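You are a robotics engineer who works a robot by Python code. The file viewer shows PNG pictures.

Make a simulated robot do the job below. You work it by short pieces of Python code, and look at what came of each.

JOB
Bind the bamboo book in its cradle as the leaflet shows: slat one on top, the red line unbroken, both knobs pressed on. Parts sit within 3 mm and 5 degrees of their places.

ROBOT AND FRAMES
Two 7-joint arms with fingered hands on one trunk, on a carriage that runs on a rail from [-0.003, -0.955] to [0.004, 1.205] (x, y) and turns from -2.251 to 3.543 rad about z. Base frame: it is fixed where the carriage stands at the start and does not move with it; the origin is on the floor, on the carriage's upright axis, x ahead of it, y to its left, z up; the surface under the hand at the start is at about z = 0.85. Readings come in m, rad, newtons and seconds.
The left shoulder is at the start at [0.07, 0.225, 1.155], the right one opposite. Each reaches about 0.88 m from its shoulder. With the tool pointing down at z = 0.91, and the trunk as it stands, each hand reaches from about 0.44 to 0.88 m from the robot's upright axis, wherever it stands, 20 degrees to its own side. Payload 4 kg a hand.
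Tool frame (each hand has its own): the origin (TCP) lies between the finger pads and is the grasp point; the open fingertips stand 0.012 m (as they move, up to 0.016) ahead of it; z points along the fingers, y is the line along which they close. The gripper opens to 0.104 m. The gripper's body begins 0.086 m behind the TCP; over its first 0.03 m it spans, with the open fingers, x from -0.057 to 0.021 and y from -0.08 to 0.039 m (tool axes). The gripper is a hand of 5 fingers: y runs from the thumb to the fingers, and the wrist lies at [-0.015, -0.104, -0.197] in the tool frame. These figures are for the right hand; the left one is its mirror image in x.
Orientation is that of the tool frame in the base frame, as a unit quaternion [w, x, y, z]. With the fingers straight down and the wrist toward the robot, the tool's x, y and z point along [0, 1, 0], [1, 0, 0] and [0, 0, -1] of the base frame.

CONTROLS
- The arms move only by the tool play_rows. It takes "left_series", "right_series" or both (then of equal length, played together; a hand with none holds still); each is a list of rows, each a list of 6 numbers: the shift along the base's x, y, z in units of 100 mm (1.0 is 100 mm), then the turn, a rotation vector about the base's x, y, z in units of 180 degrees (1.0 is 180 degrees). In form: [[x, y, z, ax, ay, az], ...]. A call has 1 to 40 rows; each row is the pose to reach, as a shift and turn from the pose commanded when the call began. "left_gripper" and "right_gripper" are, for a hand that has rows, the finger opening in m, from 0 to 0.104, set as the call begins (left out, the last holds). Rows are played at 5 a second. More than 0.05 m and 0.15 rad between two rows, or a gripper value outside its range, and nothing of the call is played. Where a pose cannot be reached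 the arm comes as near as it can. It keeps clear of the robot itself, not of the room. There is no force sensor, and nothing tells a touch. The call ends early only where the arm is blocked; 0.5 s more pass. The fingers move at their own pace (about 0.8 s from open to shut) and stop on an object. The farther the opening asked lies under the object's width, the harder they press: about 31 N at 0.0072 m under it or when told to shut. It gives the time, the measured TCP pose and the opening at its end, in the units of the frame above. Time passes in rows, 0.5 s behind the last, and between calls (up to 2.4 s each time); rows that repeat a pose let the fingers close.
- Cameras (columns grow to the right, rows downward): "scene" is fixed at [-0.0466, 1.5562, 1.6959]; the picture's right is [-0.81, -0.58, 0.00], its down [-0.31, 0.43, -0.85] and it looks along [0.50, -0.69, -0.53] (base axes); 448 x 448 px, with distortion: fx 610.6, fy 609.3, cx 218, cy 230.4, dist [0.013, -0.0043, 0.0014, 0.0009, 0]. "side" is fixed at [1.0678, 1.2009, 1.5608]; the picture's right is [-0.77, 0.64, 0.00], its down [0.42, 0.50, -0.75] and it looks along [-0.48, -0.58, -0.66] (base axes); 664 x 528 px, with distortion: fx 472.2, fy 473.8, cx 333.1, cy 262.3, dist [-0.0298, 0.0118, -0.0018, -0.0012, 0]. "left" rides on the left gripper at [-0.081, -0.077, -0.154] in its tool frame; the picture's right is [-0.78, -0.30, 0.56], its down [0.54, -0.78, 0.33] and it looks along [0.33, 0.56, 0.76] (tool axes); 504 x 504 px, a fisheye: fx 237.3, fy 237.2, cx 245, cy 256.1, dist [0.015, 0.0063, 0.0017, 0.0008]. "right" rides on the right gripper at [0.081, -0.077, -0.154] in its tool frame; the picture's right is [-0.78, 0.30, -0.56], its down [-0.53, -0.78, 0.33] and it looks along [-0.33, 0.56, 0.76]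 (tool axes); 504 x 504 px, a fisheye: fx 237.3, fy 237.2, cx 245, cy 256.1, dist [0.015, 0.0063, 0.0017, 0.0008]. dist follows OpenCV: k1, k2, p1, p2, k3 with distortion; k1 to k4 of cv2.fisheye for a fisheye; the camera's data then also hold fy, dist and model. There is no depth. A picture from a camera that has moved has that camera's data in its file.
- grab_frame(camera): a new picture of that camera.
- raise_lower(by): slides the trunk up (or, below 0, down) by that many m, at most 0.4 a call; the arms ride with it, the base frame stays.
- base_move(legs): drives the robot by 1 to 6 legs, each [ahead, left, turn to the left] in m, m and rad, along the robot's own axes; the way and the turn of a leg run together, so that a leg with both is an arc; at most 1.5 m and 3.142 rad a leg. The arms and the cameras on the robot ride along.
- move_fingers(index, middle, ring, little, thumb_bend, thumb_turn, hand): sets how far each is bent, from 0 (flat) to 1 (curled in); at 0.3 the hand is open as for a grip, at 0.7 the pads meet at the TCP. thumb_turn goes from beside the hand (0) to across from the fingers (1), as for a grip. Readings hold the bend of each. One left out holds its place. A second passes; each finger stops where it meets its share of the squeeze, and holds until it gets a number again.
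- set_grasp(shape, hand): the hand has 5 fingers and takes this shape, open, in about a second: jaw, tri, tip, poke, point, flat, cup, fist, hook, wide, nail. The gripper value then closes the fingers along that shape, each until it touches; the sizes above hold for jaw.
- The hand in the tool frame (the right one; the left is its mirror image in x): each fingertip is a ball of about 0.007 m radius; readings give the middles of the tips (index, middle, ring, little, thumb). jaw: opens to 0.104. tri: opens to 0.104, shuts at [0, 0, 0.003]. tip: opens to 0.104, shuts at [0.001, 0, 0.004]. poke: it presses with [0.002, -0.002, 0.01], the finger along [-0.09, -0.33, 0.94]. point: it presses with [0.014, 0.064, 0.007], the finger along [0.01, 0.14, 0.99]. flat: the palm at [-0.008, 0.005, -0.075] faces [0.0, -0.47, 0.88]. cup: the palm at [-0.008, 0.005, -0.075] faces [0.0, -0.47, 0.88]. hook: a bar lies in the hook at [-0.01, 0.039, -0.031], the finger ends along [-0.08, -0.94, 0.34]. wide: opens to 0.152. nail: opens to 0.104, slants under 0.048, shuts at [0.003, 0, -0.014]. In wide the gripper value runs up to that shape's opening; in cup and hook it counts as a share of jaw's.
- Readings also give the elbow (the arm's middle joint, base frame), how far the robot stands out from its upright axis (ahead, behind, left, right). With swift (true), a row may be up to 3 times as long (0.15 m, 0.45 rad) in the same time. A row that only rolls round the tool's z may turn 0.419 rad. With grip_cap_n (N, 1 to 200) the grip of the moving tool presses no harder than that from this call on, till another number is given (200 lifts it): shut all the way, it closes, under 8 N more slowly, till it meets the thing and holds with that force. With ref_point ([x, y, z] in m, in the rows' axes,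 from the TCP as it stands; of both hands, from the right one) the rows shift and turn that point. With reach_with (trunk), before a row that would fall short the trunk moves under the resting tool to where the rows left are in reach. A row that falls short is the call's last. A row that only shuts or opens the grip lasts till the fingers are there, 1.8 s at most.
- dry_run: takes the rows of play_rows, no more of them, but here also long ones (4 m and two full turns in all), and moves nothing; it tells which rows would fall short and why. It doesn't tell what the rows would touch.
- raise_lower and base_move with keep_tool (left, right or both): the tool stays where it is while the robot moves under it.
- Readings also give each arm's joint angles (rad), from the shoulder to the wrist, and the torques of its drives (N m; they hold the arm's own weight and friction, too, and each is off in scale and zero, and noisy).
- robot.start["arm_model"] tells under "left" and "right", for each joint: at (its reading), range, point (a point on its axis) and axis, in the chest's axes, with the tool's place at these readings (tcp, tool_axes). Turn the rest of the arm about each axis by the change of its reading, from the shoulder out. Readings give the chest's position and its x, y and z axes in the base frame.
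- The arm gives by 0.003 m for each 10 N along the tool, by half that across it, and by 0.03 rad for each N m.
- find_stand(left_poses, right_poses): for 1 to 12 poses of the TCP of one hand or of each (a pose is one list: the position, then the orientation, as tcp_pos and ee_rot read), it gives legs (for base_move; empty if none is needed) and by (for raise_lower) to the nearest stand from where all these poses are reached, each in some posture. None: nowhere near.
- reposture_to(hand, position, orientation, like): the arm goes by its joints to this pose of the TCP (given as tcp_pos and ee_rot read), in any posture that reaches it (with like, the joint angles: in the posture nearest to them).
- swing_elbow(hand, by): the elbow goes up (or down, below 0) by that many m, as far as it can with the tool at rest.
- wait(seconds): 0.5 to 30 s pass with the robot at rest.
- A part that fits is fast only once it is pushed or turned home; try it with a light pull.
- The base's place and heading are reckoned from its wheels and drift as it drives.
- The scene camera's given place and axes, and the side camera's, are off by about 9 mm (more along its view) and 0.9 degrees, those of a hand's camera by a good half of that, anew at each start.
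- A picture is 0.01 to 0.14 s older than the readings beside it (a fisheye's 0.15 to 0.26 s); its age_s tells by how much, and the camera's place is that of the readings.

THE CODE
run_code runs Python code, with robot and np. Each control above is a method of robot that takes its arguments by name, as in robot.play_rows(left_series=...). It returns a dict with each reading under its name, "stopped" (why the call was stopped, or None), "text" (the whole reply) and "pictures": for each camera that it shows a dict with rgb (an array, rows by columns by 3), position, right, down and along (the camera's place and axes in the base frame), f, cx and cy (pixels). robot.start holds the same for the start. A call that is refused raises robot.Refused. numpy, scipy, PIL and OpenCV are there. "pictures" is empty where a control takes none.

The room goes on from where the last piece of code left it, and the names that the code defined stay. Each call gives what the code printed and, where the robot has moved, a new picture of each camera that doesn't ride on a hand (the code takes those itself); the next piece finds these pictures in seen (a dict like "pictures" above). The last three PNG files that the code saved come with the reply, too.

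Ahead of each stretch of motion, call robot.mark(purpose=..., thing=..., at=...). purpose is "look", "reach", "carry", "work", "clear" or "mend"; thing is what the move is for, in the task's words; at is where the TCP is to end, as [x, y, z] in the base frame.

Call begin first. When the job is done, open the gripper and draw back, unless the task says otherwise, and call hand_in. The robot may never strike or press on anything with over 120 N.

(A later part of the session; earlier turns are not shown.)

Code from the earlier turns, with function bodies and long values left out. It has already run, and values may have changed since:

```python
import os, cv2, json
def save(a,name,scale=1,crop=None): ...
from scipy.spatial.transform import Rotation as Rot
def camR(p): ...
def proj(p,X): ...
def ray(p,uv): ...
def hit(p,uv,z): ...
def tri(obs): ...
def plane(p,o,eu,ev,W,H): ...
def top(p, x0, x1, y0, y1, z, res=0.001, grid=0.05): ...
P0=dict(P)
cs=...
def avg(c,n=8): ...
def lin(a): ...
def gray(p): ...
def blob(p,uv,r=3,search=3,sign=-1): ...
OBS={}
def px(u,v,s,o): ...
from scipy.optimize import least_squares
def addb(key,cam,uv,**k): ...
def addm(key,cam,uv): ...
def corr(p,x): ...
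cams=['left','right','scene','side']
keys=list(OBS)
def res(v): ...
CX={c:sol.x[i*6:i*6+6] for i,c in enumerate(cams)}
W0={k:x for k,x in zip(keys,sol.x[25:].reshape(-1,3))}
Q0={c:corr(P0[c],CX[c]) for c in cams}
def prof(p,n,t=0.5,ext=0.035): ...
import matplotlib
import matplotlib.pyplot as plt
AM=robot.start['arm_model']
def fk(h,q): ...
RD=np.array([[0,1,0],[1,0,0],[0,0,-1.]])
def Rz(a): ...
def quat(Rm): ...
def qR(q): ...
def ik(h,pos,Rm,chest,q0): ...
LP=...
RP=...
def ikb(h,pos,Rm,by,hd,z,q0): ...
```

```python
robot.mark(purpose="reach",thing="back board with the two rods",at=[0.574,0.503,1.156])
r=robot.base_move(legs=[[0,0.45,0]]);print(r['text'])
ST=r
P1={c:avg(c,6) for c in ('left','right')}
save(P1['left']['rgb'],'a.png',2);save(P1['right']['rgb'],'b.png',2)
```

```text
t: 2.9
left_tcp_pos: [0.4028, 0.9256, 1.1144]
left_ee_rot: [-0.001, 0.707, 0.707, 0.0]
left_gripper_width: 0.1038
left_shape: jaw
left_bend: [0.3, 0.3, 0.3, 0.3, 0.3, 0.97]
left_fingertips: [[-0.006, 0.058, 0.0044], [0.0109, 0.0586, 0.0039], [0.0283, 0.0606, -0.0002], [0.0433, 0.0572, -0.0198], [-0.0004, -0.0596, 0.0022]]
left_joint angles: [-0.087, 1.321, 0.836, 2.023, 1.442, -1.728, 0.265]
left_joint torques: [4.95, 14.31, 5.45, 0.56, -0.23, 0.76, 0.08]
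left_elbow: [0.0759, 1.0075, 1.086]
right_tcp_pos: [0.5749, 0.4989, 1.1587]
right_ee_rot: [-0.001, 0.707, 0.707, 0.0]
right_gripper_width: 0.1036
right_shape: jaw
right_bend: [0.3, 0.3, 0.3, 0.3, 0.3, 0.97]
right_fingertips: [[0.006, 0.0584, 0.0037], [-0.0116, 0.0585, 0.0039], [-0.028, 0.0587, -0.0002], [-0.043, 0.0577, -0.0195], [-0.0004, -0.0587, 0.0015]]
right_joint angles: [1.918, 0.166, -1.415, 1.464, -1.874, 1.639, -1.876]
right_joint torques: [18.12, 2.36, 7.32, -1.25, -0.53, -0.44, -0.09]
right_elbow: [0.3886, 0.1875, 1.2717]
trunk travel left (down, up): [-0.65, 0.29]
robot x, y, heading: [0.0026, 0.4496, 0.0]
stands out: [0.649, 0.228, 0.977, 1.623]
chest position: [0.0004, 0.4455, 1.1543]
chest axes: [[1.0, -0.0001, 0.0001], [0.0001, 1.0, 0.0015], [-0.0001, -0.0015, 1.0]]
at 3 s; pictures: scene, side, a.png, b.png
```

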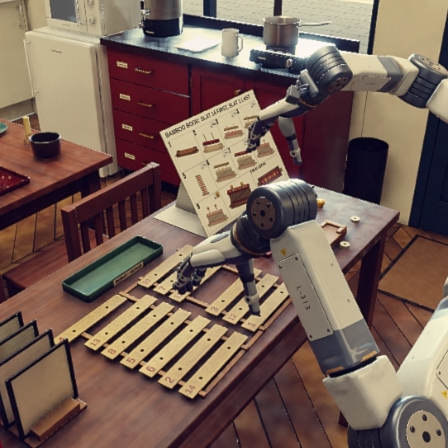

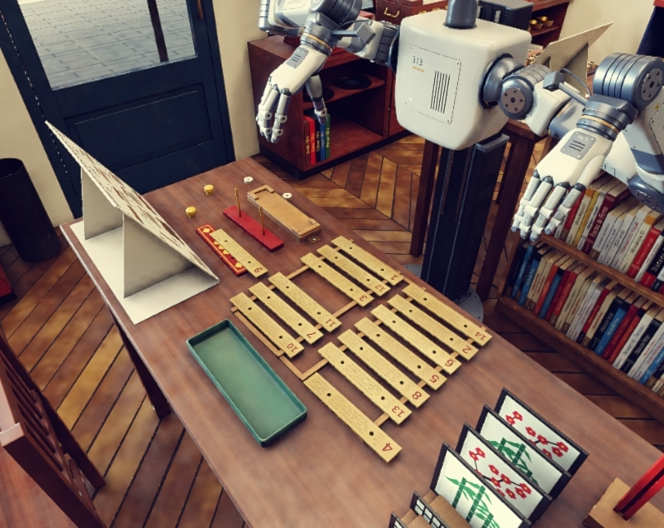

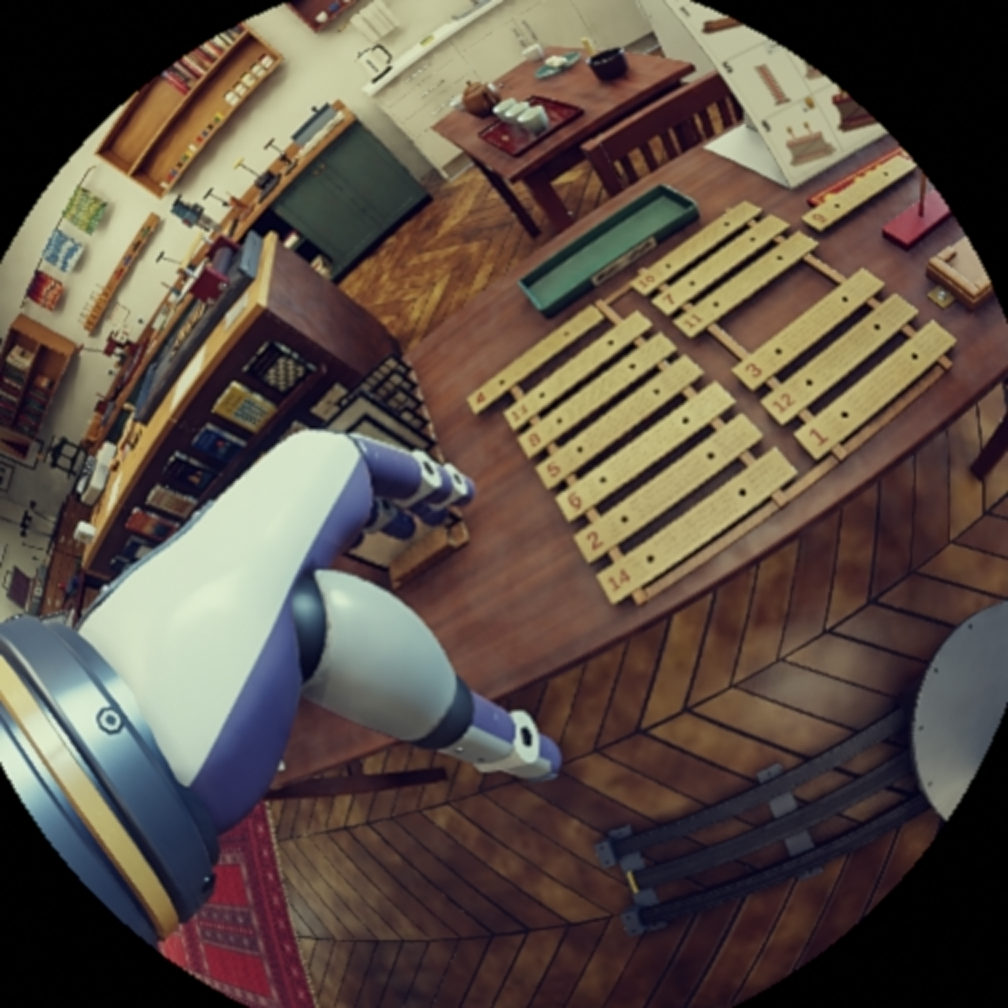

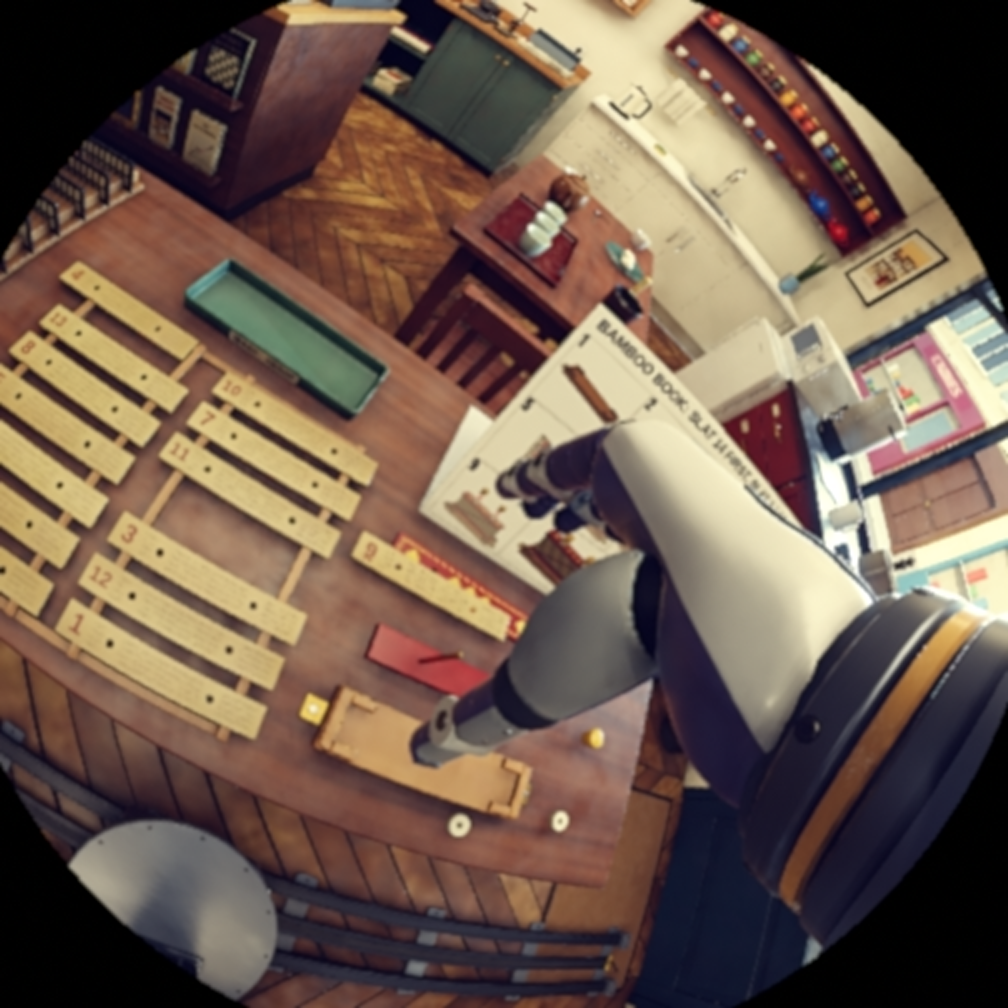

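```python
def ortho(M):
    U,_,Vt=np.linalg.svd(M);return U@Vt
def rigid(p,t,rv,c):
    q=dict(p);Rm=Rot.from_rotvec(rv).as_matrix()
    q['position']=Rm@(np.array(p['position'])-c)+c+t
    q['right'],q['down'],q['along']=camR(p)@Rm.T
    return q
def pnp(p,X,uv,sig=0.15,sp=0.003,sr=0.006):
    X=np.array(X);uv=np.array(uv)
    f=lambda x:np.r_[((proj(corr(p,x),X)-uv)/sig).ravel(),x[:3]/sp,x[3:]/sr]
    s=least_squares(f,np.zeros(6),loss='soft_l1',x_scale=0.01)
    q=corr(p,s.x);return q,s.x,proj(q,X)-uv
VIEWS=[]
for c in cams: VIEWS.append(dict(cam=c,p=P0[c],stand=0,obs={k:OBS[k][c] for k in OBS if c in OBS[k]}))
def findpts(p,q,keys,W,search=3,minq=0.25):
    o={}
    for k in keys:
        uv=proj(q,W[k]);d=np.linalg.norm(W[k]-q['position'])
        if np.hypot(uv[0]-p['cx'],uv[1]-p['cy'])>262 or min(uv)<9 or max(uv)>494: continue
        r=1.3+0.003*p['f']/d
        c,ql=blob(p,uv,r=r,search=search)
        u,v=int(round(c[0])),int(round(c[1]));ri=int(r+2)
        ring=np.array([p['rgb'][v+a,u+b] for a,b in((ri,0),(-ri,0),(0,ri),(0,-ri))],float)
        if ql>minq and (ring[:,0]>120).all() and (ring[:,0]>ring[:,2]+15).all(): o[k]=c
    return o
hk=[k for k in keys if isinstance(k,tuple)]+['wA','wB']
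for c in ('left','right'):
    q=corr(P1[c],CX[c]);o=findpts(P1[c],q,hk,W0)
    q2,x,e=pnp(q,[W0[k] for k in o],list(o.values()));print(c,len(o),x.round(4),np.abs(e).mean(),np.abs(e).max())
    o=findpts(P1[c],q2,hk,W0,search=1)
    q2,x,e=pnp(q,[W0[k] for k in o],list(o.values()));print(c,len(o),x.round(4),np.abs(e).mean(),np.abs(e).max(),(q2['position']-q['position']).round(4))
    o={k:o[k] for k,ee in zip(o,e) if np.abs(ee).max()<0.7}
    VIEWS.append(dict(cam=c,p=P1[c],stand=1,obs=o))
def BA(VIEWS,W,extra=None):
    keys=[k for k in W if sum(k in v['obs'] for v in VIEWS)>=2];ki={k:i for i,k in enumerate(keys)}
    flat=[i for i,k in enumerate(keys) if isinstance(k,tuple) and k[0] not in(4,9)]
    pairs=[(ki[(n,0)],ki[(n,1)]) for n in range(1,15) if (n,0) in ki and (n,1) in ki]
    nv=len(VIEWS);o=24+4+6*nv
    def camof(v,j):
        V=VIEWS[j];ci=cams.index(V['cam']);q=corr(V['p'],v[ci*6:ci*6+6])
        if ci<2: q=rigid(q,v[28+6*j:31+6*j],v[31+6*j:34+6*j],q['position'])
        if V['stand']==0: q=rigid(q,np.r_[v[24:26],0],[0,0,v[26]],np.array([0,0.45,0]))
        return q
    def res(v):
        X=v[o:].reshape(-1,3);r=[v[24:27]/[0.003,0.006,0.004]]
        for ci in range(4):
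            x=v[ci*6:ci*6+6];s=0.55 if ci<2 else 1
            r+=[x[:3]/(0.006*s),x[3:]/(0.01*s)]
        for j,V in enumerate(VIEWS):
            r+=[v[28+6*j:31+6*j]/0.001,v[31+6*j:34+6*j]/0.0015]
            ks=[k for k in V['obs'] if k in ki]
            sg=np.array([0.1 if isinstance(k,tuple) else (1.0 if k in cs else 0.4) for k in ks])
            r.append(((proj(camof(v,j),X[[ki[k] for k in ks]])-np.array([V['obs'][k] for k in ks]))/sg[:,None]).ravel())
        r.append((X[flat,2]-v[27])/0.0001)
        r.append(np.array([(np.linalg.norm(X[a]-X[b])-0.1)/0.0002 for a,b in pairs]))
        if extra: r.append(extra(v,X,ki))
        return np.concatenate(r)
    x0=np.r_[np.concatenate([CX[c] for c in cams]),0,0,0,0.864,np.zeros(6*nv),np.array([W[k] for k in keys]).ravel()]
    s=least_squares(res,x0,loss='soft_l1',x_scale=0.01)
    for j,V in enumerate(VIEWS): V['q']=camof(s.x,j);V['dv']=s.x[28+6*j:34+6*j]
    return {c:s.x[i*6:i*6+6] for i,c in enumerate(cams)},s.x[24:28],{k:x for k,x in zip(keys,s.x[o:].reshape(-1,3))},s
CX,stz,W,s=BA(VIEWS,W0)
print({c:x.round(4) for c,x in CX.items()},stz.round(4),s.cost)
for V in VIEWS: print(V['cam'],V['dv'].round(4))
for k in W: print(k,W[k].round(4))
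```

```text
left 26 [-0.0043  0.0037  0.0037  0.0018  0.003  -0.0005] 0.24500906555513588 5.999941419471867
left 28 [-0.0043  0.0035  0.0037  0.0015  0.003  -0.0002] 0.07445533782284183 0.28525341647059577 [ 0.0006  0.0064 -0.0016]
right 22 [-0.0039 -0.0022 -0.0005  0.0031  0.0017 -0.0016] 0.06578667780723374 0.18363931164089564
right 23 [-0.0038 -0.0032 -0.0009  0.0015  0.0021 -0.0026] 0.0744256389807966 0.22989389413373829 [ 0.0008  0.005  -0.0004]
{'left': array([-0.0011, -0.0009,  0.0047, -0.0022,  0.0102, -0.    ]), 'right': array([ 0.0002,  0.0015, -0.0022,  0.0046, -0.001 ,  0.0009]), 'scene': array([ 0.0004, -0.0032, -0.0023,  0.0116, -0.0064, -0.0028]), 'side': array([-0.0012,  0.0003,  0.0064, -0.0002,  0.0012, -0.0041])} [-7.000e-04 -4.300e-03 -1.000e-04  8.655e-01] 58.8917202373769
left [ 0.0002 -0.0003  0.0005  0.0008 -0.0003  0.0006]
right [-0.0002  0.0002  0.0002  0.001   0.0001 -0.0006]
scene [-0.  0.  0.  0.  0.  0.]
side [ 0. -0. -0.  0. -0. -0.]
left [ 0.      0.0004 -0.0007 -0.0012  0.0006 -0.0006]
right [ 0.     -0.0003 -0.0001 -0.0007 -0.0003  0.0008]
(4, 0) [0.7716 0.9369 0.8661]
(4, 1) [0.7767 0.8369 0.8624]
(13, 0) [0.7126 0.9021 0.8656]
(13, 1) [0.717  0.8021 0.8656]
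(8, 0) [0.6658 0.9006 0.8655]
(8, 1) [0.6694 0.8007 0.8656]
(5, 0) [0.6179 0.8972 0.8656]
(5, 1) [0.6234 0.7974 0.8656]
(6, 0) [0.5717 0.8924 0.8656]
(6, 1) [0.5757 0.7925 0.8655]
(2, 0) [0.5236 0.8932 0.8655]
(2, 1) [0.5294 0.7934 0.8655]
(14, 0) [0.4769 0.8894 0.8656]
(14, 1) [0.4823 0.7895 0.8656]
(10, 0) [0.7688 0.6834 0.8655]
(10, 1) [0.7743 0.5835 0.8656]
(7, 0) [0.7216 0.6811 0.8656]
(7, 1) [0.7274 0.5813 0.8655]
(11, 0) [0.6751 0.6813 0.8656]
(11, 1) [0.6798 0.5814 0.8656]
(3, 0) [0.5808 0.6723 0.8655]
(3, 1) [0.5865 0.5724 0.8655]
(12, 0) [0.5337 0.6726 0.8656]
(12, 1) [0.5394 0.5728 0.8656]
(1, 0) [0.4872 0.6683 0.8655]
(1, 1) [0.4918 0.5684 0.8656]
(9, 0) [0.699  0.462  0.8655]
(9, 1) [0.701  0.3621 0.8657]
wA [0.4718 0.2871 0.8595]
wB [0.5074 0.1498 0.8597]
sL [0.5287 0.4781 0.8555]
sR [0.5268 0.2163 0.8578]
tL [0.6191 0.3985 0.9468]
tR [0.6235 0.2989 0.9471]
bL [0.6186 0.3984 0.8656]
bR [0.6227 0.298  0.8659]
kA [0.7089 0.2018 0.8722]
kB [0.6226 0.1363 0.8717]
TL [0.9279 0.4644 1.116 ]
TR [0.9249 0.0429 1.1148]
BL [0.7779 0.4651 0.8555]
BR [0.7743 0.0471 0.8583]
at 3 s; pictures: none, as the robot has not moved
```

```python
from scipy.spatial.transform import Slerp
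from scipy.ndimage import gaussian_filter1d
CMD={'left':[np.array([0.4020,0.9260,1.1128]),RD.copy()],'right':[np.array([0.5742,0.4992,1.1575]),RD.copy()]}
LOG=[]
def plan(h,wps,vmax=0.046,acc=0.018,vend=None,rnd=0.02,slow=None):
    """wps: list of (pos,R). smooth path, rounded corners; slow=(dist,speed): last dist at speed per row"""
    ps=[CMD[h][0]]+[np.array(w[0],float) for w in wps];Rs=[CMD[h][1]]+[w[1] for w in wps]
    seg=[max(np.linalg.norm(ps[i+1]-ps[i]),Rot.from_matrix(Rs[i+1]@Rs[i].T).magnitude()/3.0,1e-6) for i in range(len(wps))]
    sk=np.r_[0,np.cumsum(seg)];Lt=sk[-1];n=max(int(Lt/0.0005),4);s=np.linspace(0,Lt,n+1);ds=Lt/n
    Pp=np.stack([np.interp(s,sk,np.array(ps)[:,i]) for i in range(3)],1)
    for i in range(1,len(wps)):
        d=min(rnd if np.isscalar(rnd) else rnd[i-1],seg[i-1]*0.5,seg[i]*0.5);m=np.abs(s-sk[i])<d
        a=ps[i]+(ps[i-1]-ps[i])*d/seg[i-1];b=ps[i]+(ps[i+1]-ps[i])*d/seg[i];t=((s[m]-sk[i]+d)/(2*d))[:,None]
        Pp[m]=(1-t)**2*a+2*t*(1-t)*ps[i]+t**2*b
    v=np.full(n+1,vmax)
    if slow:
        for a,b,sp in slow:
            a=a if a>=0 else Lt+a; b=Lt if b is None else (b if b>=0 else Lt+b)
            m=(s>=a)&(s<=b);v[m]=np.minimum(v[m],sp)
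    v[0]=min(v[0],0.004);v[-1]=min(v[-1],0.003)
    for i in range(n): v[i+1]=min(v[i+1],np.sqrt(v[i]**2+2*acc*ds))
    for i in range(n,0,-1): v[i-1]=min(v[i-1],np.sqrt(v[i]**2+2*acc*ds))
    T=np.r_[0,np.cumsum(ds*2/(v[1:]+v[:-1]))];N=int(np.ceil(T[-1]-1e-6))
    sq=np.minimum(np.interp(np.linspace(0,T[-1],N+1)[1:],T,s),Lt)
    pos=np.stack([np.interp(sq,s,Pp[:,i]) for i in range(3)],1)
    Rq=Slerp(sk,Rot.from_matrix(np.array(Rs)))(sq).as_matrix()
    return list(zip(pos,Rq))
def rows(h,pl): return [list((p-CMD[h][0])*10)+list(Rot.from_matrix(Rm@CMD[h][1].T).as_rotvec()/np.pi) for p,Rm in pl]
def report(r,hs):
    for h in hs:
        e=np.array(r[h+'_tcp_pos'])-CMD[h][0];er=Rot.from_matrix(qR(r[h+'_ee_rot'])@CMD[h][1].T).as_rotvec()
        print(h,'t',r['t'],'cmd',CMD[h][0].round(4),'read-cmd mm',(e*1000).round(1),'mrad',(er*1000).round(0),'w',r[h+'_gripper_width'],'stopped',r['stopped'])
def play(pl,grip={},dry=False,**kw):
    global ST
    N=max(len(v) for v in pl.values());a=dict(kw)
    for h in pl:
        pl[h]=list(pl[h])+[pl[h][-1]]*(N-len(pl[h]));a[h+'_series']=[[float(x) for x in r] for r in rows(h,pl[h])]
        if h in grip and not dry: a[h+'_gripper']=float(grip[h])
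    if dry: return robot.dry_run(**{k:v for k,v in a.items() if k.endswith('series')})['text']
    r=robot.play_rows(**a);ST=r
    for h in pl: CMD[h]=[pl[h][-1][0].copy(),pl[h][-1][1].copy()]
    LOG.append((r['t'],{h:(CMD[h][0].copy(),CMD[h][1].copy(),np.array(r[h+'_tcp_pos']),r[h+'_ee_rot']) for h in pl}))
    report(r,pl);return r
def go(h,wps,grip=None,cap=None,dry=False,**k):
    kw={} if cap is None else {'grip_cap_n':cap}
    return play({h:plan(h,wps,**k)},{} if grip is None else {h:grip},dry,**kw)
def squeeze(h,w,cap=None,n=1):
    kw={} if cap is None else {'grip_cap_n':cap}
    return play({h:[tuple(CMD[h])]*n},{h:w},**kw)
def tips(h): return np.array(ST[h+'_fingertips'])
yb=0.043;Rb=Rz(yb)@RD;cb=np.array([0.621,0.3485,0])
g=cb+Rb@[0.013,0,0]
print(go('right',[([g[0],g[1],0.965],Rb)],dry=True))
robot.mark(purpose="reach",thing="back board with the two rods",at=[g[0],g[1],0.868])
ST=robot.set_grasp(shape='tri',hand='right');print(tips('right'),ST['right_bend'])
r=go('right',[([g[0],g[1],1.03],Rb),([g[0],g[1],0.965],Rb)],grip=0.056,rnd=0.04)
print(r['text'])
A=avg('right',6);save(A['rgb'],'a.png',2)
```

```text
every row is in reach
right fingertips at the last pose, as now bent (base frame): [[0.679, 0.372, 0.962], [0.681, 0.355, 0.961], [0.682, 0.338, 0.965], [0.68, 0.323, 0.984], [0.562, 0.361, 0.963]]
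[[ 0.0093  0.0579  0.003 ]
 [-0.0086  0.0597  0.004 ]
 [-0.0256 -0.0069 -0.0521]
 [-0.0357 -0.0088 -0.0554]
 [-0.0004 -0.0587  0.0015]] [0.31, 0.3, 0.93, 0.92, 0.3, 0.97]
right t 6.2 cmd [0.6204 0.3615 0.965 ] read-cmd mm [1.7 3.3 0.4] mrad [ 1. -1. -1.] w 0.0549 stopped None
t: 6.2
left_tcp_pos: [0.4032, 0.9277, 1.1119]
left_ee_rot: [-0.001, 0.707, 0.707, 0.0]
left_gripper_width: 0.1038
left_shape: jaw
left_bend: [0.3, 0.3, 0.3, 0.3, 0.3, 0.97]
left_fingertips: [[-0.006, 0.058, 0.0044], [0.0109, 0.0586, 0.0039], [0.0283, 0.0606, -0.0002], [0.0433, 0.0572, -0.0198], [-0.0004, -0.0596, 0.0022]]
left_joint angles: [-0.087, 1.321, 0.836, 2.023, 1.442, -1.728, 0.265]
left_joint torques: [5.29, 13.98, 5.49, 0.5, -0.16, 0.82, 0.03]
left_elbow: [0.0778, 1.0034, 1.0853]
right_tcp_pos: [0.6221, 0.3648, 0.9654]
right_ee_rot: [0.0, 0.692, 0.722, 0.001]
right_gripper_width: 0.0549
right_shape: tri
right_bend: [0.48, 0.49, 0.95, 0.96, 0.5, 1.0]
right_fingertips: [[0.0089, 0.035, 0.0037], [-0.0088, 0.035, 0.0034], [-0.0257, -0.0072, -0.0553], [-0.0375, -0.0078, -0.0619], [0.0001, -0.036, 0.0027]]
right_joint angles: [1.597, 0.562, -1.585, 1.717, -2.145, 1.3, -1.943]
right_joint torques: [19.73, 0.34, 8.05, 0.25, -0.46, -0.26, -0.13]
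right_elbow: [0.3721, 0.0586, 1.1621]
right joints allow a turn about the tool's z of: [2.443, -0.698]
trunk travel left (down, up): [-0.65, 0.29]
robot x, y, heading: [0.0032, 0.4507, 0.0]
stands out: [0.688, 0.228, 0.977, 1.624]
chest position: [0.0013, 0.4495, 1.1554]
chest axes: [[1.0, 0.0, 0.0], [0.0, 1.0, 0.0], [0.0, 0.0, 1.0]]
at 6 s; pictures: scene, side, a.png
```

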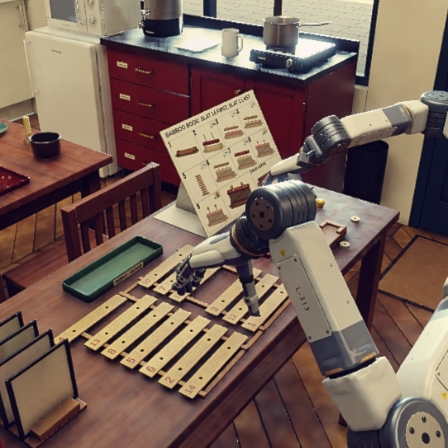

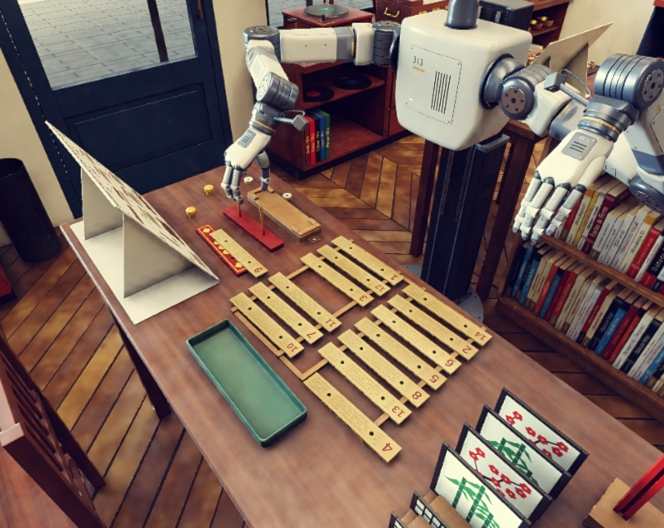

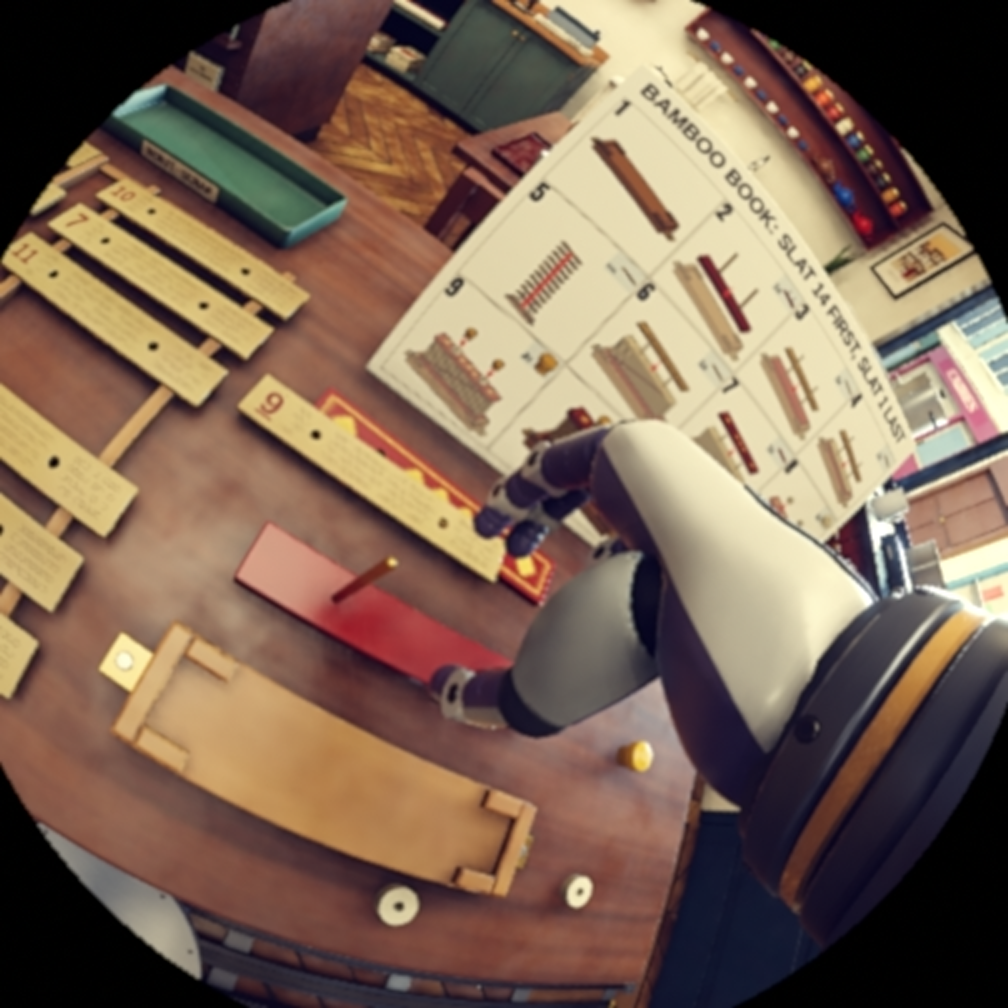

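```python
CMD['right'][0]+=np.array([0.0013,0.0033,0.0002]);CMD['left'][0]=np.array([0.4025,0.9285,1.112])
# nominal camera in tool frame, from the pictures' own data
def camtool(h):
    s=1 if h=='right' else -1
    return s
def mount_from(p,r,h):
    Rt=qR(r[h+'_ee_rot']);return Rt.T@(np.array(p['position'])-r[h+'_tcp_pos']),camR(p)@Rt
for h,p in (('left',P0['left']),('right',P0['right'])): print(mount_from(p,robot.start,h))
print(mount_from(A,ST,'right'))
MP={'right':np.array([0.0806,-0.0770,-0.1546]),'left':np.array([-0.0806,-0.0770,-0.1546])}
MR={'right':ortho(np.array([[-0.7762,0.2967,-0.5563],[-0.5353,-0.7765,0.3326],[-0.3333,0.556,0.7615]]))}
MR['left']=MR['right']*np.array([[1,-1,-1],[-1,1,1],[-1,1,1]])
def toolcam(h,p):
    q=dict(p);q['position']=MP[h];q['right'],q['down'],q['along']=MR[h];return corr(q,CX[h])
def ball(im,q,X,rad,s,o,col=(0,255,0)):
    v=X-q['position'];v/=np.linalg.norm(v);a=np.cross(v,[0.3,0.5,0.8]);a/=np.linalg.norm(a);b=np.cross(v,a)
    t=np.linspace(0,2*np.pi,40)[:,None];pts=proj(q,X+rad*(np.cos(t)*a+np.sin(t)*b))
    poly(im,pts,s,o,col)
def poly(im,pts,s,o,col=(0,255,0),dots=True):
    pp=((np.array(pts)-o+.5)*s-.5)
    for p_ in pp: cv2.circle(im,(int(round(p_[0])),int(round(p_[1]))),1,col,-1)
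def zoom(p,o,w,h_,s): return cv2.resize(p['rgb'][o[1]:o[1]+h_,o[0]:o[0]+w],None,fx=s,fy=s,interpolation=cv2.INTER_CUBIC)
o=(170,220);im=zoom(A,o,140,160,7);qt=toolcam('right',A)
for X in tips('right')[[0,1,4]]: ball(im,qt,X,0.007,7,o)
save(im,'a.png')
q=corr(A,CX['right']);ob=findpts(A,q,hk,W);q2,x,e=pnp(q,[W[k] for k in ob],list(ob.values()));print(list(ob),x.round(4),np.abs(e).max(),(q2['position']-q['position']).round(4))
save(top(q2,0.48,0.66,0.2,0.5,0.8656,0.00025,0.02),'b.png')
a=hit(q2,(71,72),0.866)[0];b=hit(q2,(108,96),0.866)[0];u=b-a
save(plane(q2,a-u*0.15+[0,0,0.018],u*1.3/900,[0,0,-0.036/300],900,300),'c.png')
```

```text
(array([-0.08028147, -0.07701853, -0.15450492]), array([[-0.77678651, -0.29621349,  0.55572138],
       [ 0.53502839, -0.77582839,  0.33435478],
       [ 0.33202314,  0.55717686,  0.76118306]]))
(array([ 0.0803, -0.0768, -0.1553]), array([[-0.7762,  0.2967, -0.5563],
       [-0.5353, -0.7765,  0.3326],
       [-0.3333,  0.556 ,  0.7615]]))
(array([ 0.08060436, -0.0780388 , -0.15370144]), array([[-0.77483593,  0.29577523, -0.55874629],
       [-0.53518954, -0.77735758,  0.33053773],
       [-0.33654365,  0.55507295,  0.76073722]]))
[(10, 0), (10, 1), (7, 0), (7, 1), (11, 0), (11, 1), (3, 1), (9, 0), (9, 1), 'wA', 'wB'] [0.0029 0.0024 0.0012 0.0018 0.0013 0.0016] 0.16398063155483555 [-0.0001 -0.004  -0.0001]
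at 6 s; pictures: a.png, b.png, c.png
```

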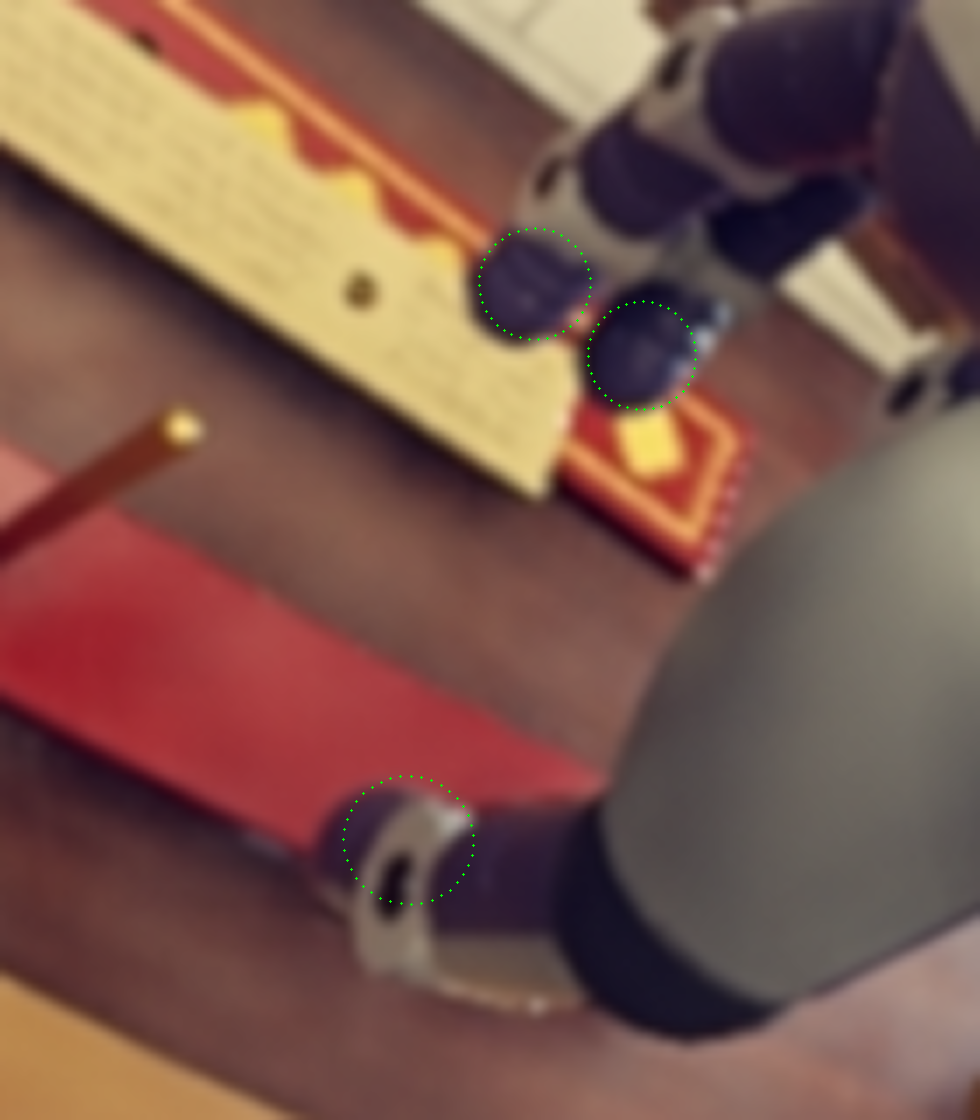

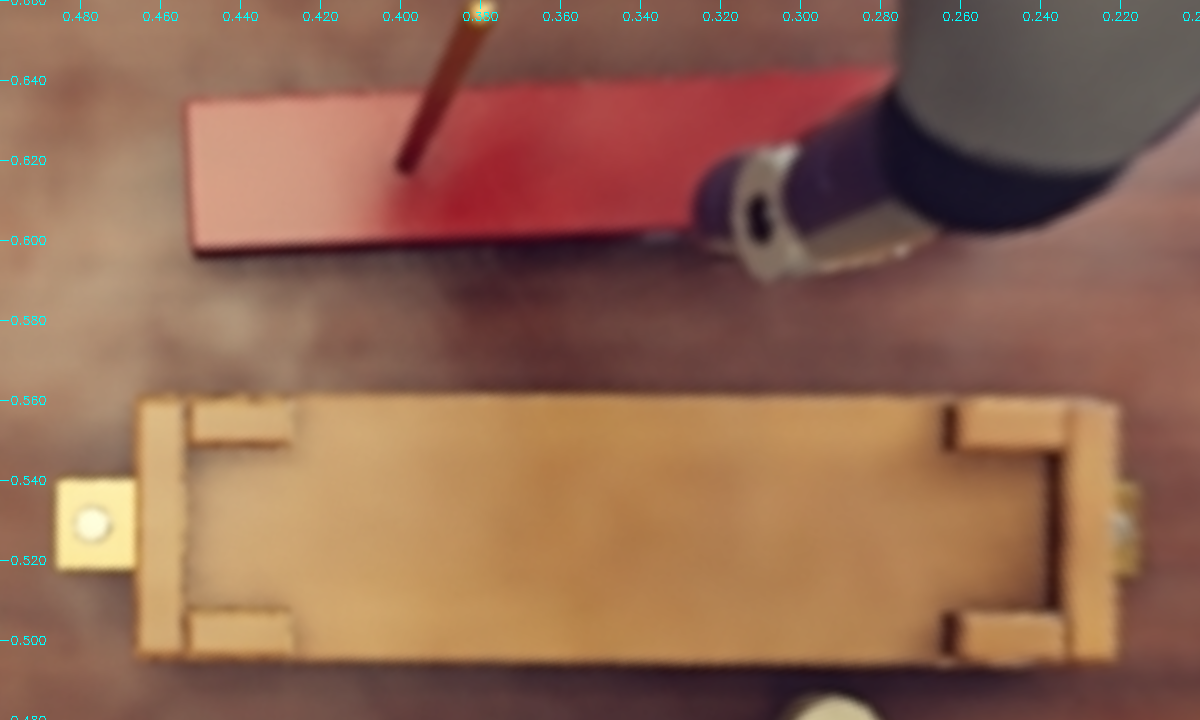

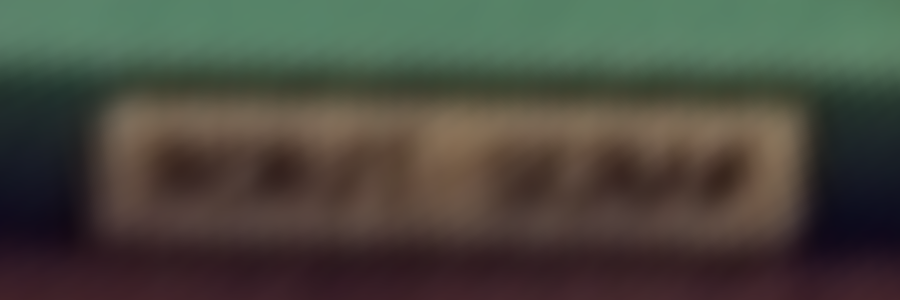

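```python
for V in VIEWS:
    if V['stand']==1:
        V['p']=dict(V['p']);V['p']['position']=V['p']['position']+np.array([0,0.0037,-0.001])
ob['sL']=blob(A,proj(q2,W['sL']),r=4.5,sign=1)[0] if False else np.array([124.5/2-.25,660/2-.25])
ob['tL']=px(182,427,7,(170,220))
VIEWS.append(dict(cam='right',p=A,stand=1,obs=ob))
CX,stz,W,s=BA(VIEWS,W)
print({c:x.round(4) for c,x in CX.items()},stz.round(4),s.cost)
for V in VIEWS: print(V['cam'],V['dv'].round(4))
for k in ['wA','wB','sL','sR','tL','tR','bL','bR','kA','kB',(14,0),(14,1)]: print(k,W[k].round(4))
ims=[]
for z in (0.868,0.874):
    ims.append(np.vstack([top(VIEWS[j]['q'],0.485,0.575,0.21,0.49,z,0.0004,0.02) for j in (0,1,3,5,6)]))
save(np.hstack(ims),'a.png')
```

```text
{'left': array([-0.0012, -0.0009,  0.0045, -0.0023,  0.0106,  0.0001]), 'right': array([ 0.0005,  0.0018, -0.0022,  0.0049, -0.001 ,  0.0013]), 'scene': array([ 0.0002, -0.0029, -0.0023,  0.0116, -0.0061, -0.0027]), 'side': array([-0.0012,  0.0007,  0.0067, -0.    ,  0.0012, -0.004 ])} [-8.000e-04 -8.000e-04  1.000e-04  8.651e-01] 61.839501112607124
left [ 0.0002 -0.0002  0.0002  0.0007 -0.0001  0.0005]
right [-0.0003  0.0003 -0.      0.0007  0.0005 -0.0005]
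scene [-0. -0. -0. -0.  0.  0.]
side [ 0.  0.  0.  0.  0. -0.]
left [-0.      0.0004 -0.0003 -0.0011  0.0004 -0.0006]
right [-0.0001 -0.0001  0.0004 -0.0009 -0.0001  0.0009]
right [ 0.0002 -0.0002 -0.0002  0.0003 -0.0006 -0.0002]
wA [0.4715 0.2905 0.8592]
wB [0.5072 0.1531 0.8594]
sL [0.5286 0.4819 0.8551]
sR [0.5265 0.2197 0.8574]
tL [0.6191 0.4019 0.9466]
tR [0.6233 0.3024 0.9466]
bL [0.6184 0.4019 0.8652]
bR [0.6225 0.3014 0.8654]
kA [0.7087 0.2052 0.8718]
kB [0.6224 0.1397 0.8713]
(14, 0) [0.4766 0.8931 0.8652]
(14, 1) [0.482  0.7932 0.8651]
at 6 s; pictures: a.png
```

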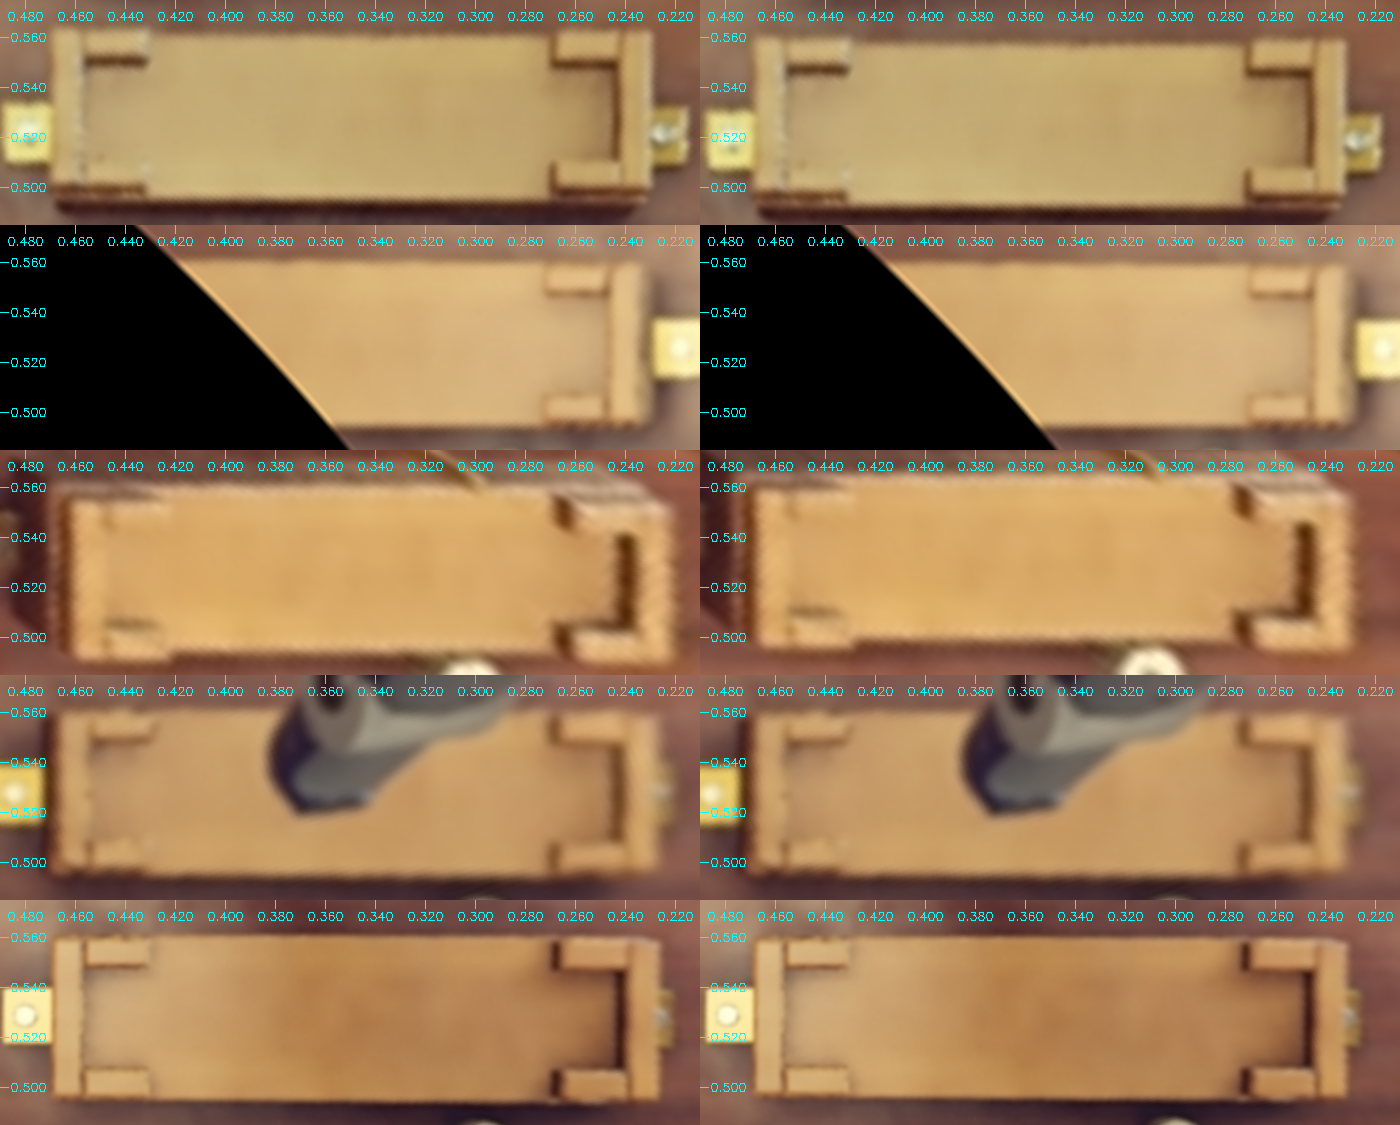

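```python
QS=VIEWS[3]['q'];QC=VIEWS[2]['q']
def fixed(c,n=2):
    p=avg(c,n);q=dict(QS if c=='side' else QC);q.pop('g',None);q['rgb']=p['rgb'];return q
def toolpose(h,q):
    t=toolcam(h,q);Rt=camR(q).T@camR(t);return np.array(q['position'])-Rt@t['position'],Rt
tp,Rt=toolpose('right',VIEWS[-1]['q']);print(tp,Rot.from_matrix(Rt@CMD['right'][1].T).as_rotvec(),CMD['right'][0])
D1=fixed('side');o=(205,150);im=zoom(D1,o,80,80,12)
for X in tips('right')[[0,1,4]]: ball(im,D1,tp+Rt@X,0.007,12,o)
save(im,'a.png')
tpl,Rtl=toolpose('left',VIEWS[4]['q']);print(tpl,Rot.from_matrix(Rtl@CMD['left'][1].T).as_rotvec(),CMD['left'][0])
S1=fixed('scene');o=(165,245);im=zoom(S1,o,110,80,10)
for X in tips('left'): ball(im,S1,tpl+Rtl@X,0.007,10,o)
save(im,'b.png')
o=(500,170);im=zoom(D1,o,150,90,8)
for X in tips('left'): ball(im,D1,tpl+Rtl@X,0.007,8,o)
save(im,'c.png')
```

```text
[0.62118019 0.36396018 0.96452818] [-0.00146777 -0.0016847  -0.00226435] [0.62174117 0.36478798 0.9652    ]
[0.40269317 0.92880293 1.1117085 ] [-4.72477885e-06  3.18774963e-04  5.78611317e-04] [0.4025 0.9285 1.112 ]
at 6 s; pictures: a.png, b.png, c.png
```

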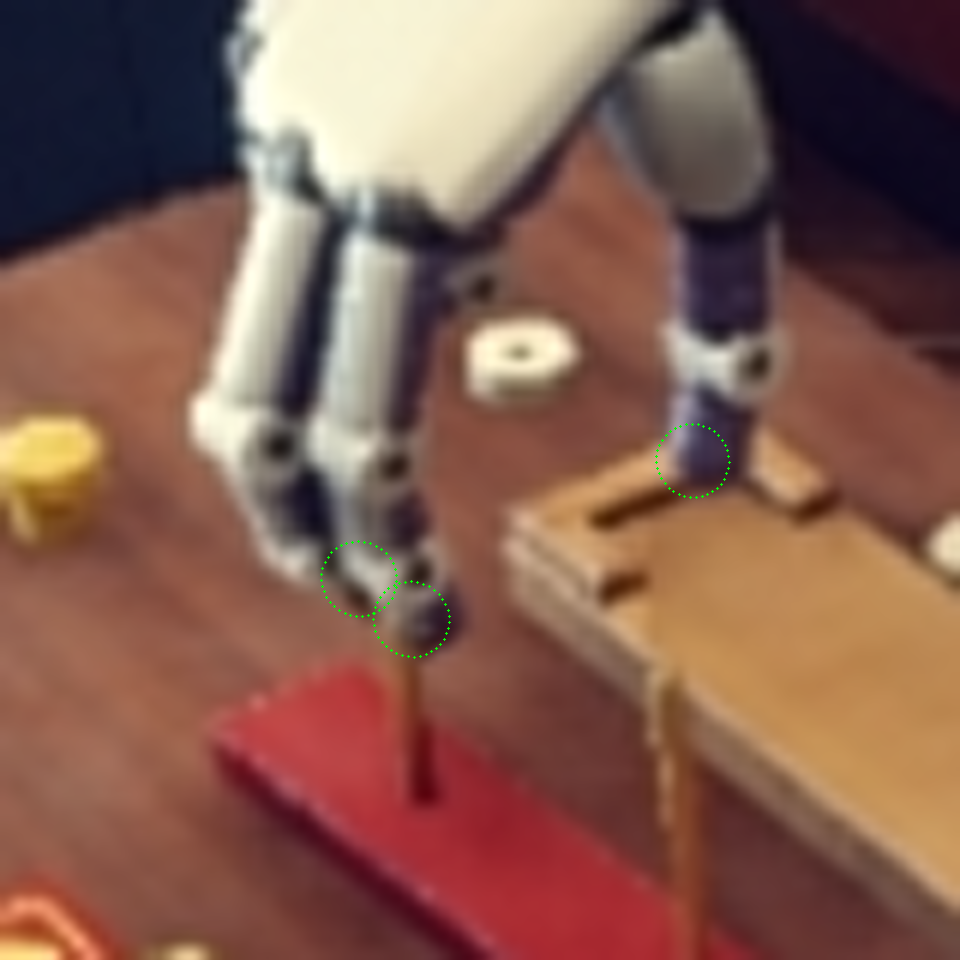

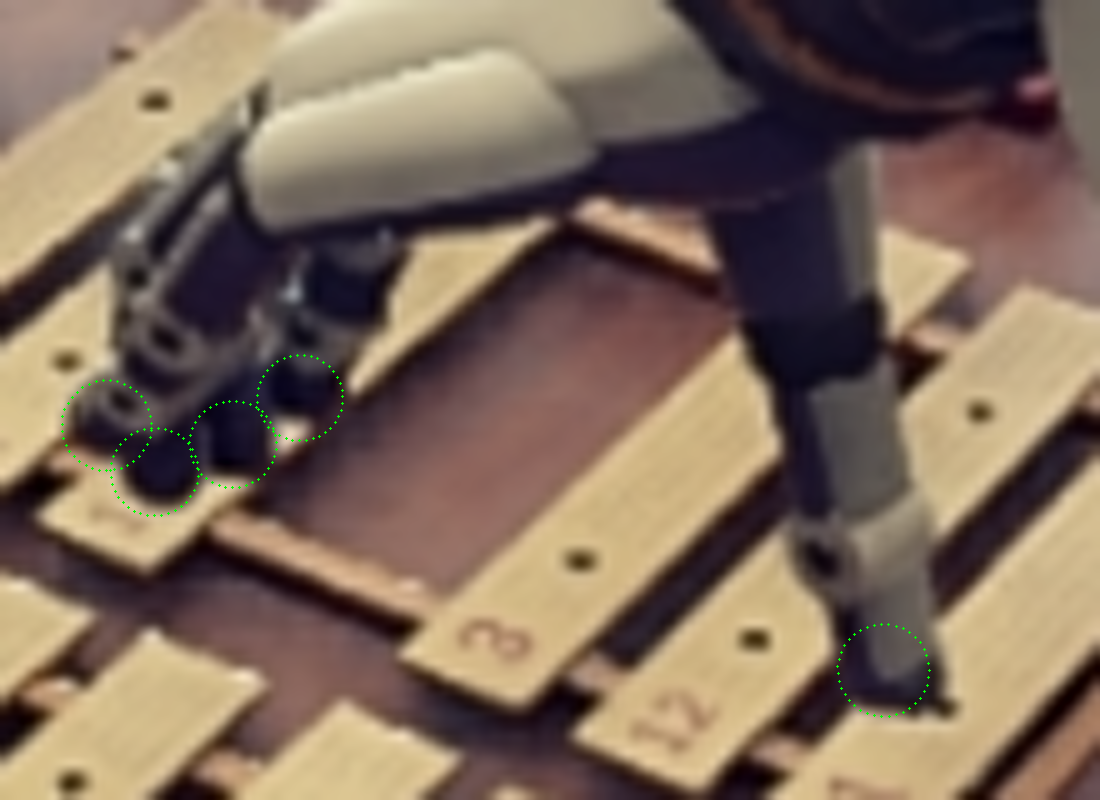

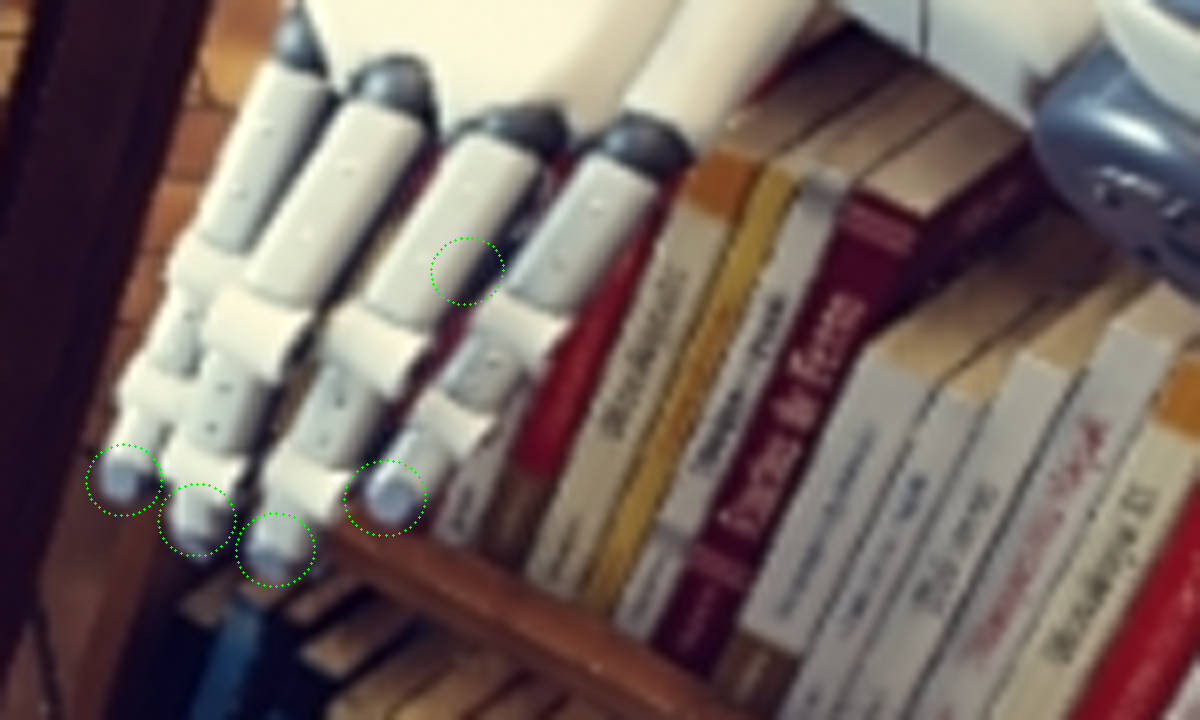

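```python
p=CMD['right'][0].copy();p[2]=0.8668
r=go('right',[(p,Rb)],slow=[(-0.015,None,0.008)])
A=avg('right',6);D1=fixed('side')
def locate(h,A,ks,search=3,show=True):
    t=toolcam(h,A);tp,Rt=CMD[h]
    q=dict(A);q['position']=tp+Rt@t['position'];q['right'],q['down'],q['along']=camR(t)@Rt.T
    ob=findpts(A,q,ks,W,search=search)
    q2,x,e=pnp(q,[W[k] for k in ob],list(ob.values()),sp=0.002,sr=0.004)
    ob={k:ob[k] for k,ee in zip(ob,e) if np.abs(ee).max()<0.6}
    q2,x,e=pnp(q,[W[k] for k in ob],list(ob.values()),sp=0.002,sr=0.004)
    a,b=toolpose(h,q2)
    if show: print('loc',h,len(ob),'err %.2f'%np.abs(e).max(),'vis-cmd mm',((a-tp)*1000).round(1),'mrad',(Rot.from_matrix(b@Rt.T).as_rotvec()*1000).round(1))
    return q2,ob
qa,ob=locate('right',A,hk);print(list(ob))
VIEWS.append(dict(cam='right',p=A,stand=1,obs=ob,q=qa))
save(A['rgb'],'a.png',2)
tp,Rt=toolpose('right',qa);o=(215,180);im=zoom(D1,o,80,80,12)
for X in tips('right')[[0,1,4]]: ball(im,D1,tp+Rt@X,0.007,12,o)
save(im,'b.png')
```

```text
right t 7.8 cmd [0.6217 0.3648 0.8668] read-cmd mm [ 0.3 -1.6 -0.5] mrad [-1. -1. -3.] w 0.0549 stopped None
loc right 5 err 0.05 vis-cmd mm [ 0.7 -0.9  2.7] mrad [-2.  -1.4 -2.5]
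[(10, 1), (7, 1), (11, 1), (9, 0), 'wA']
at 8 s; pictures: scene, side, a.png, b.png
```

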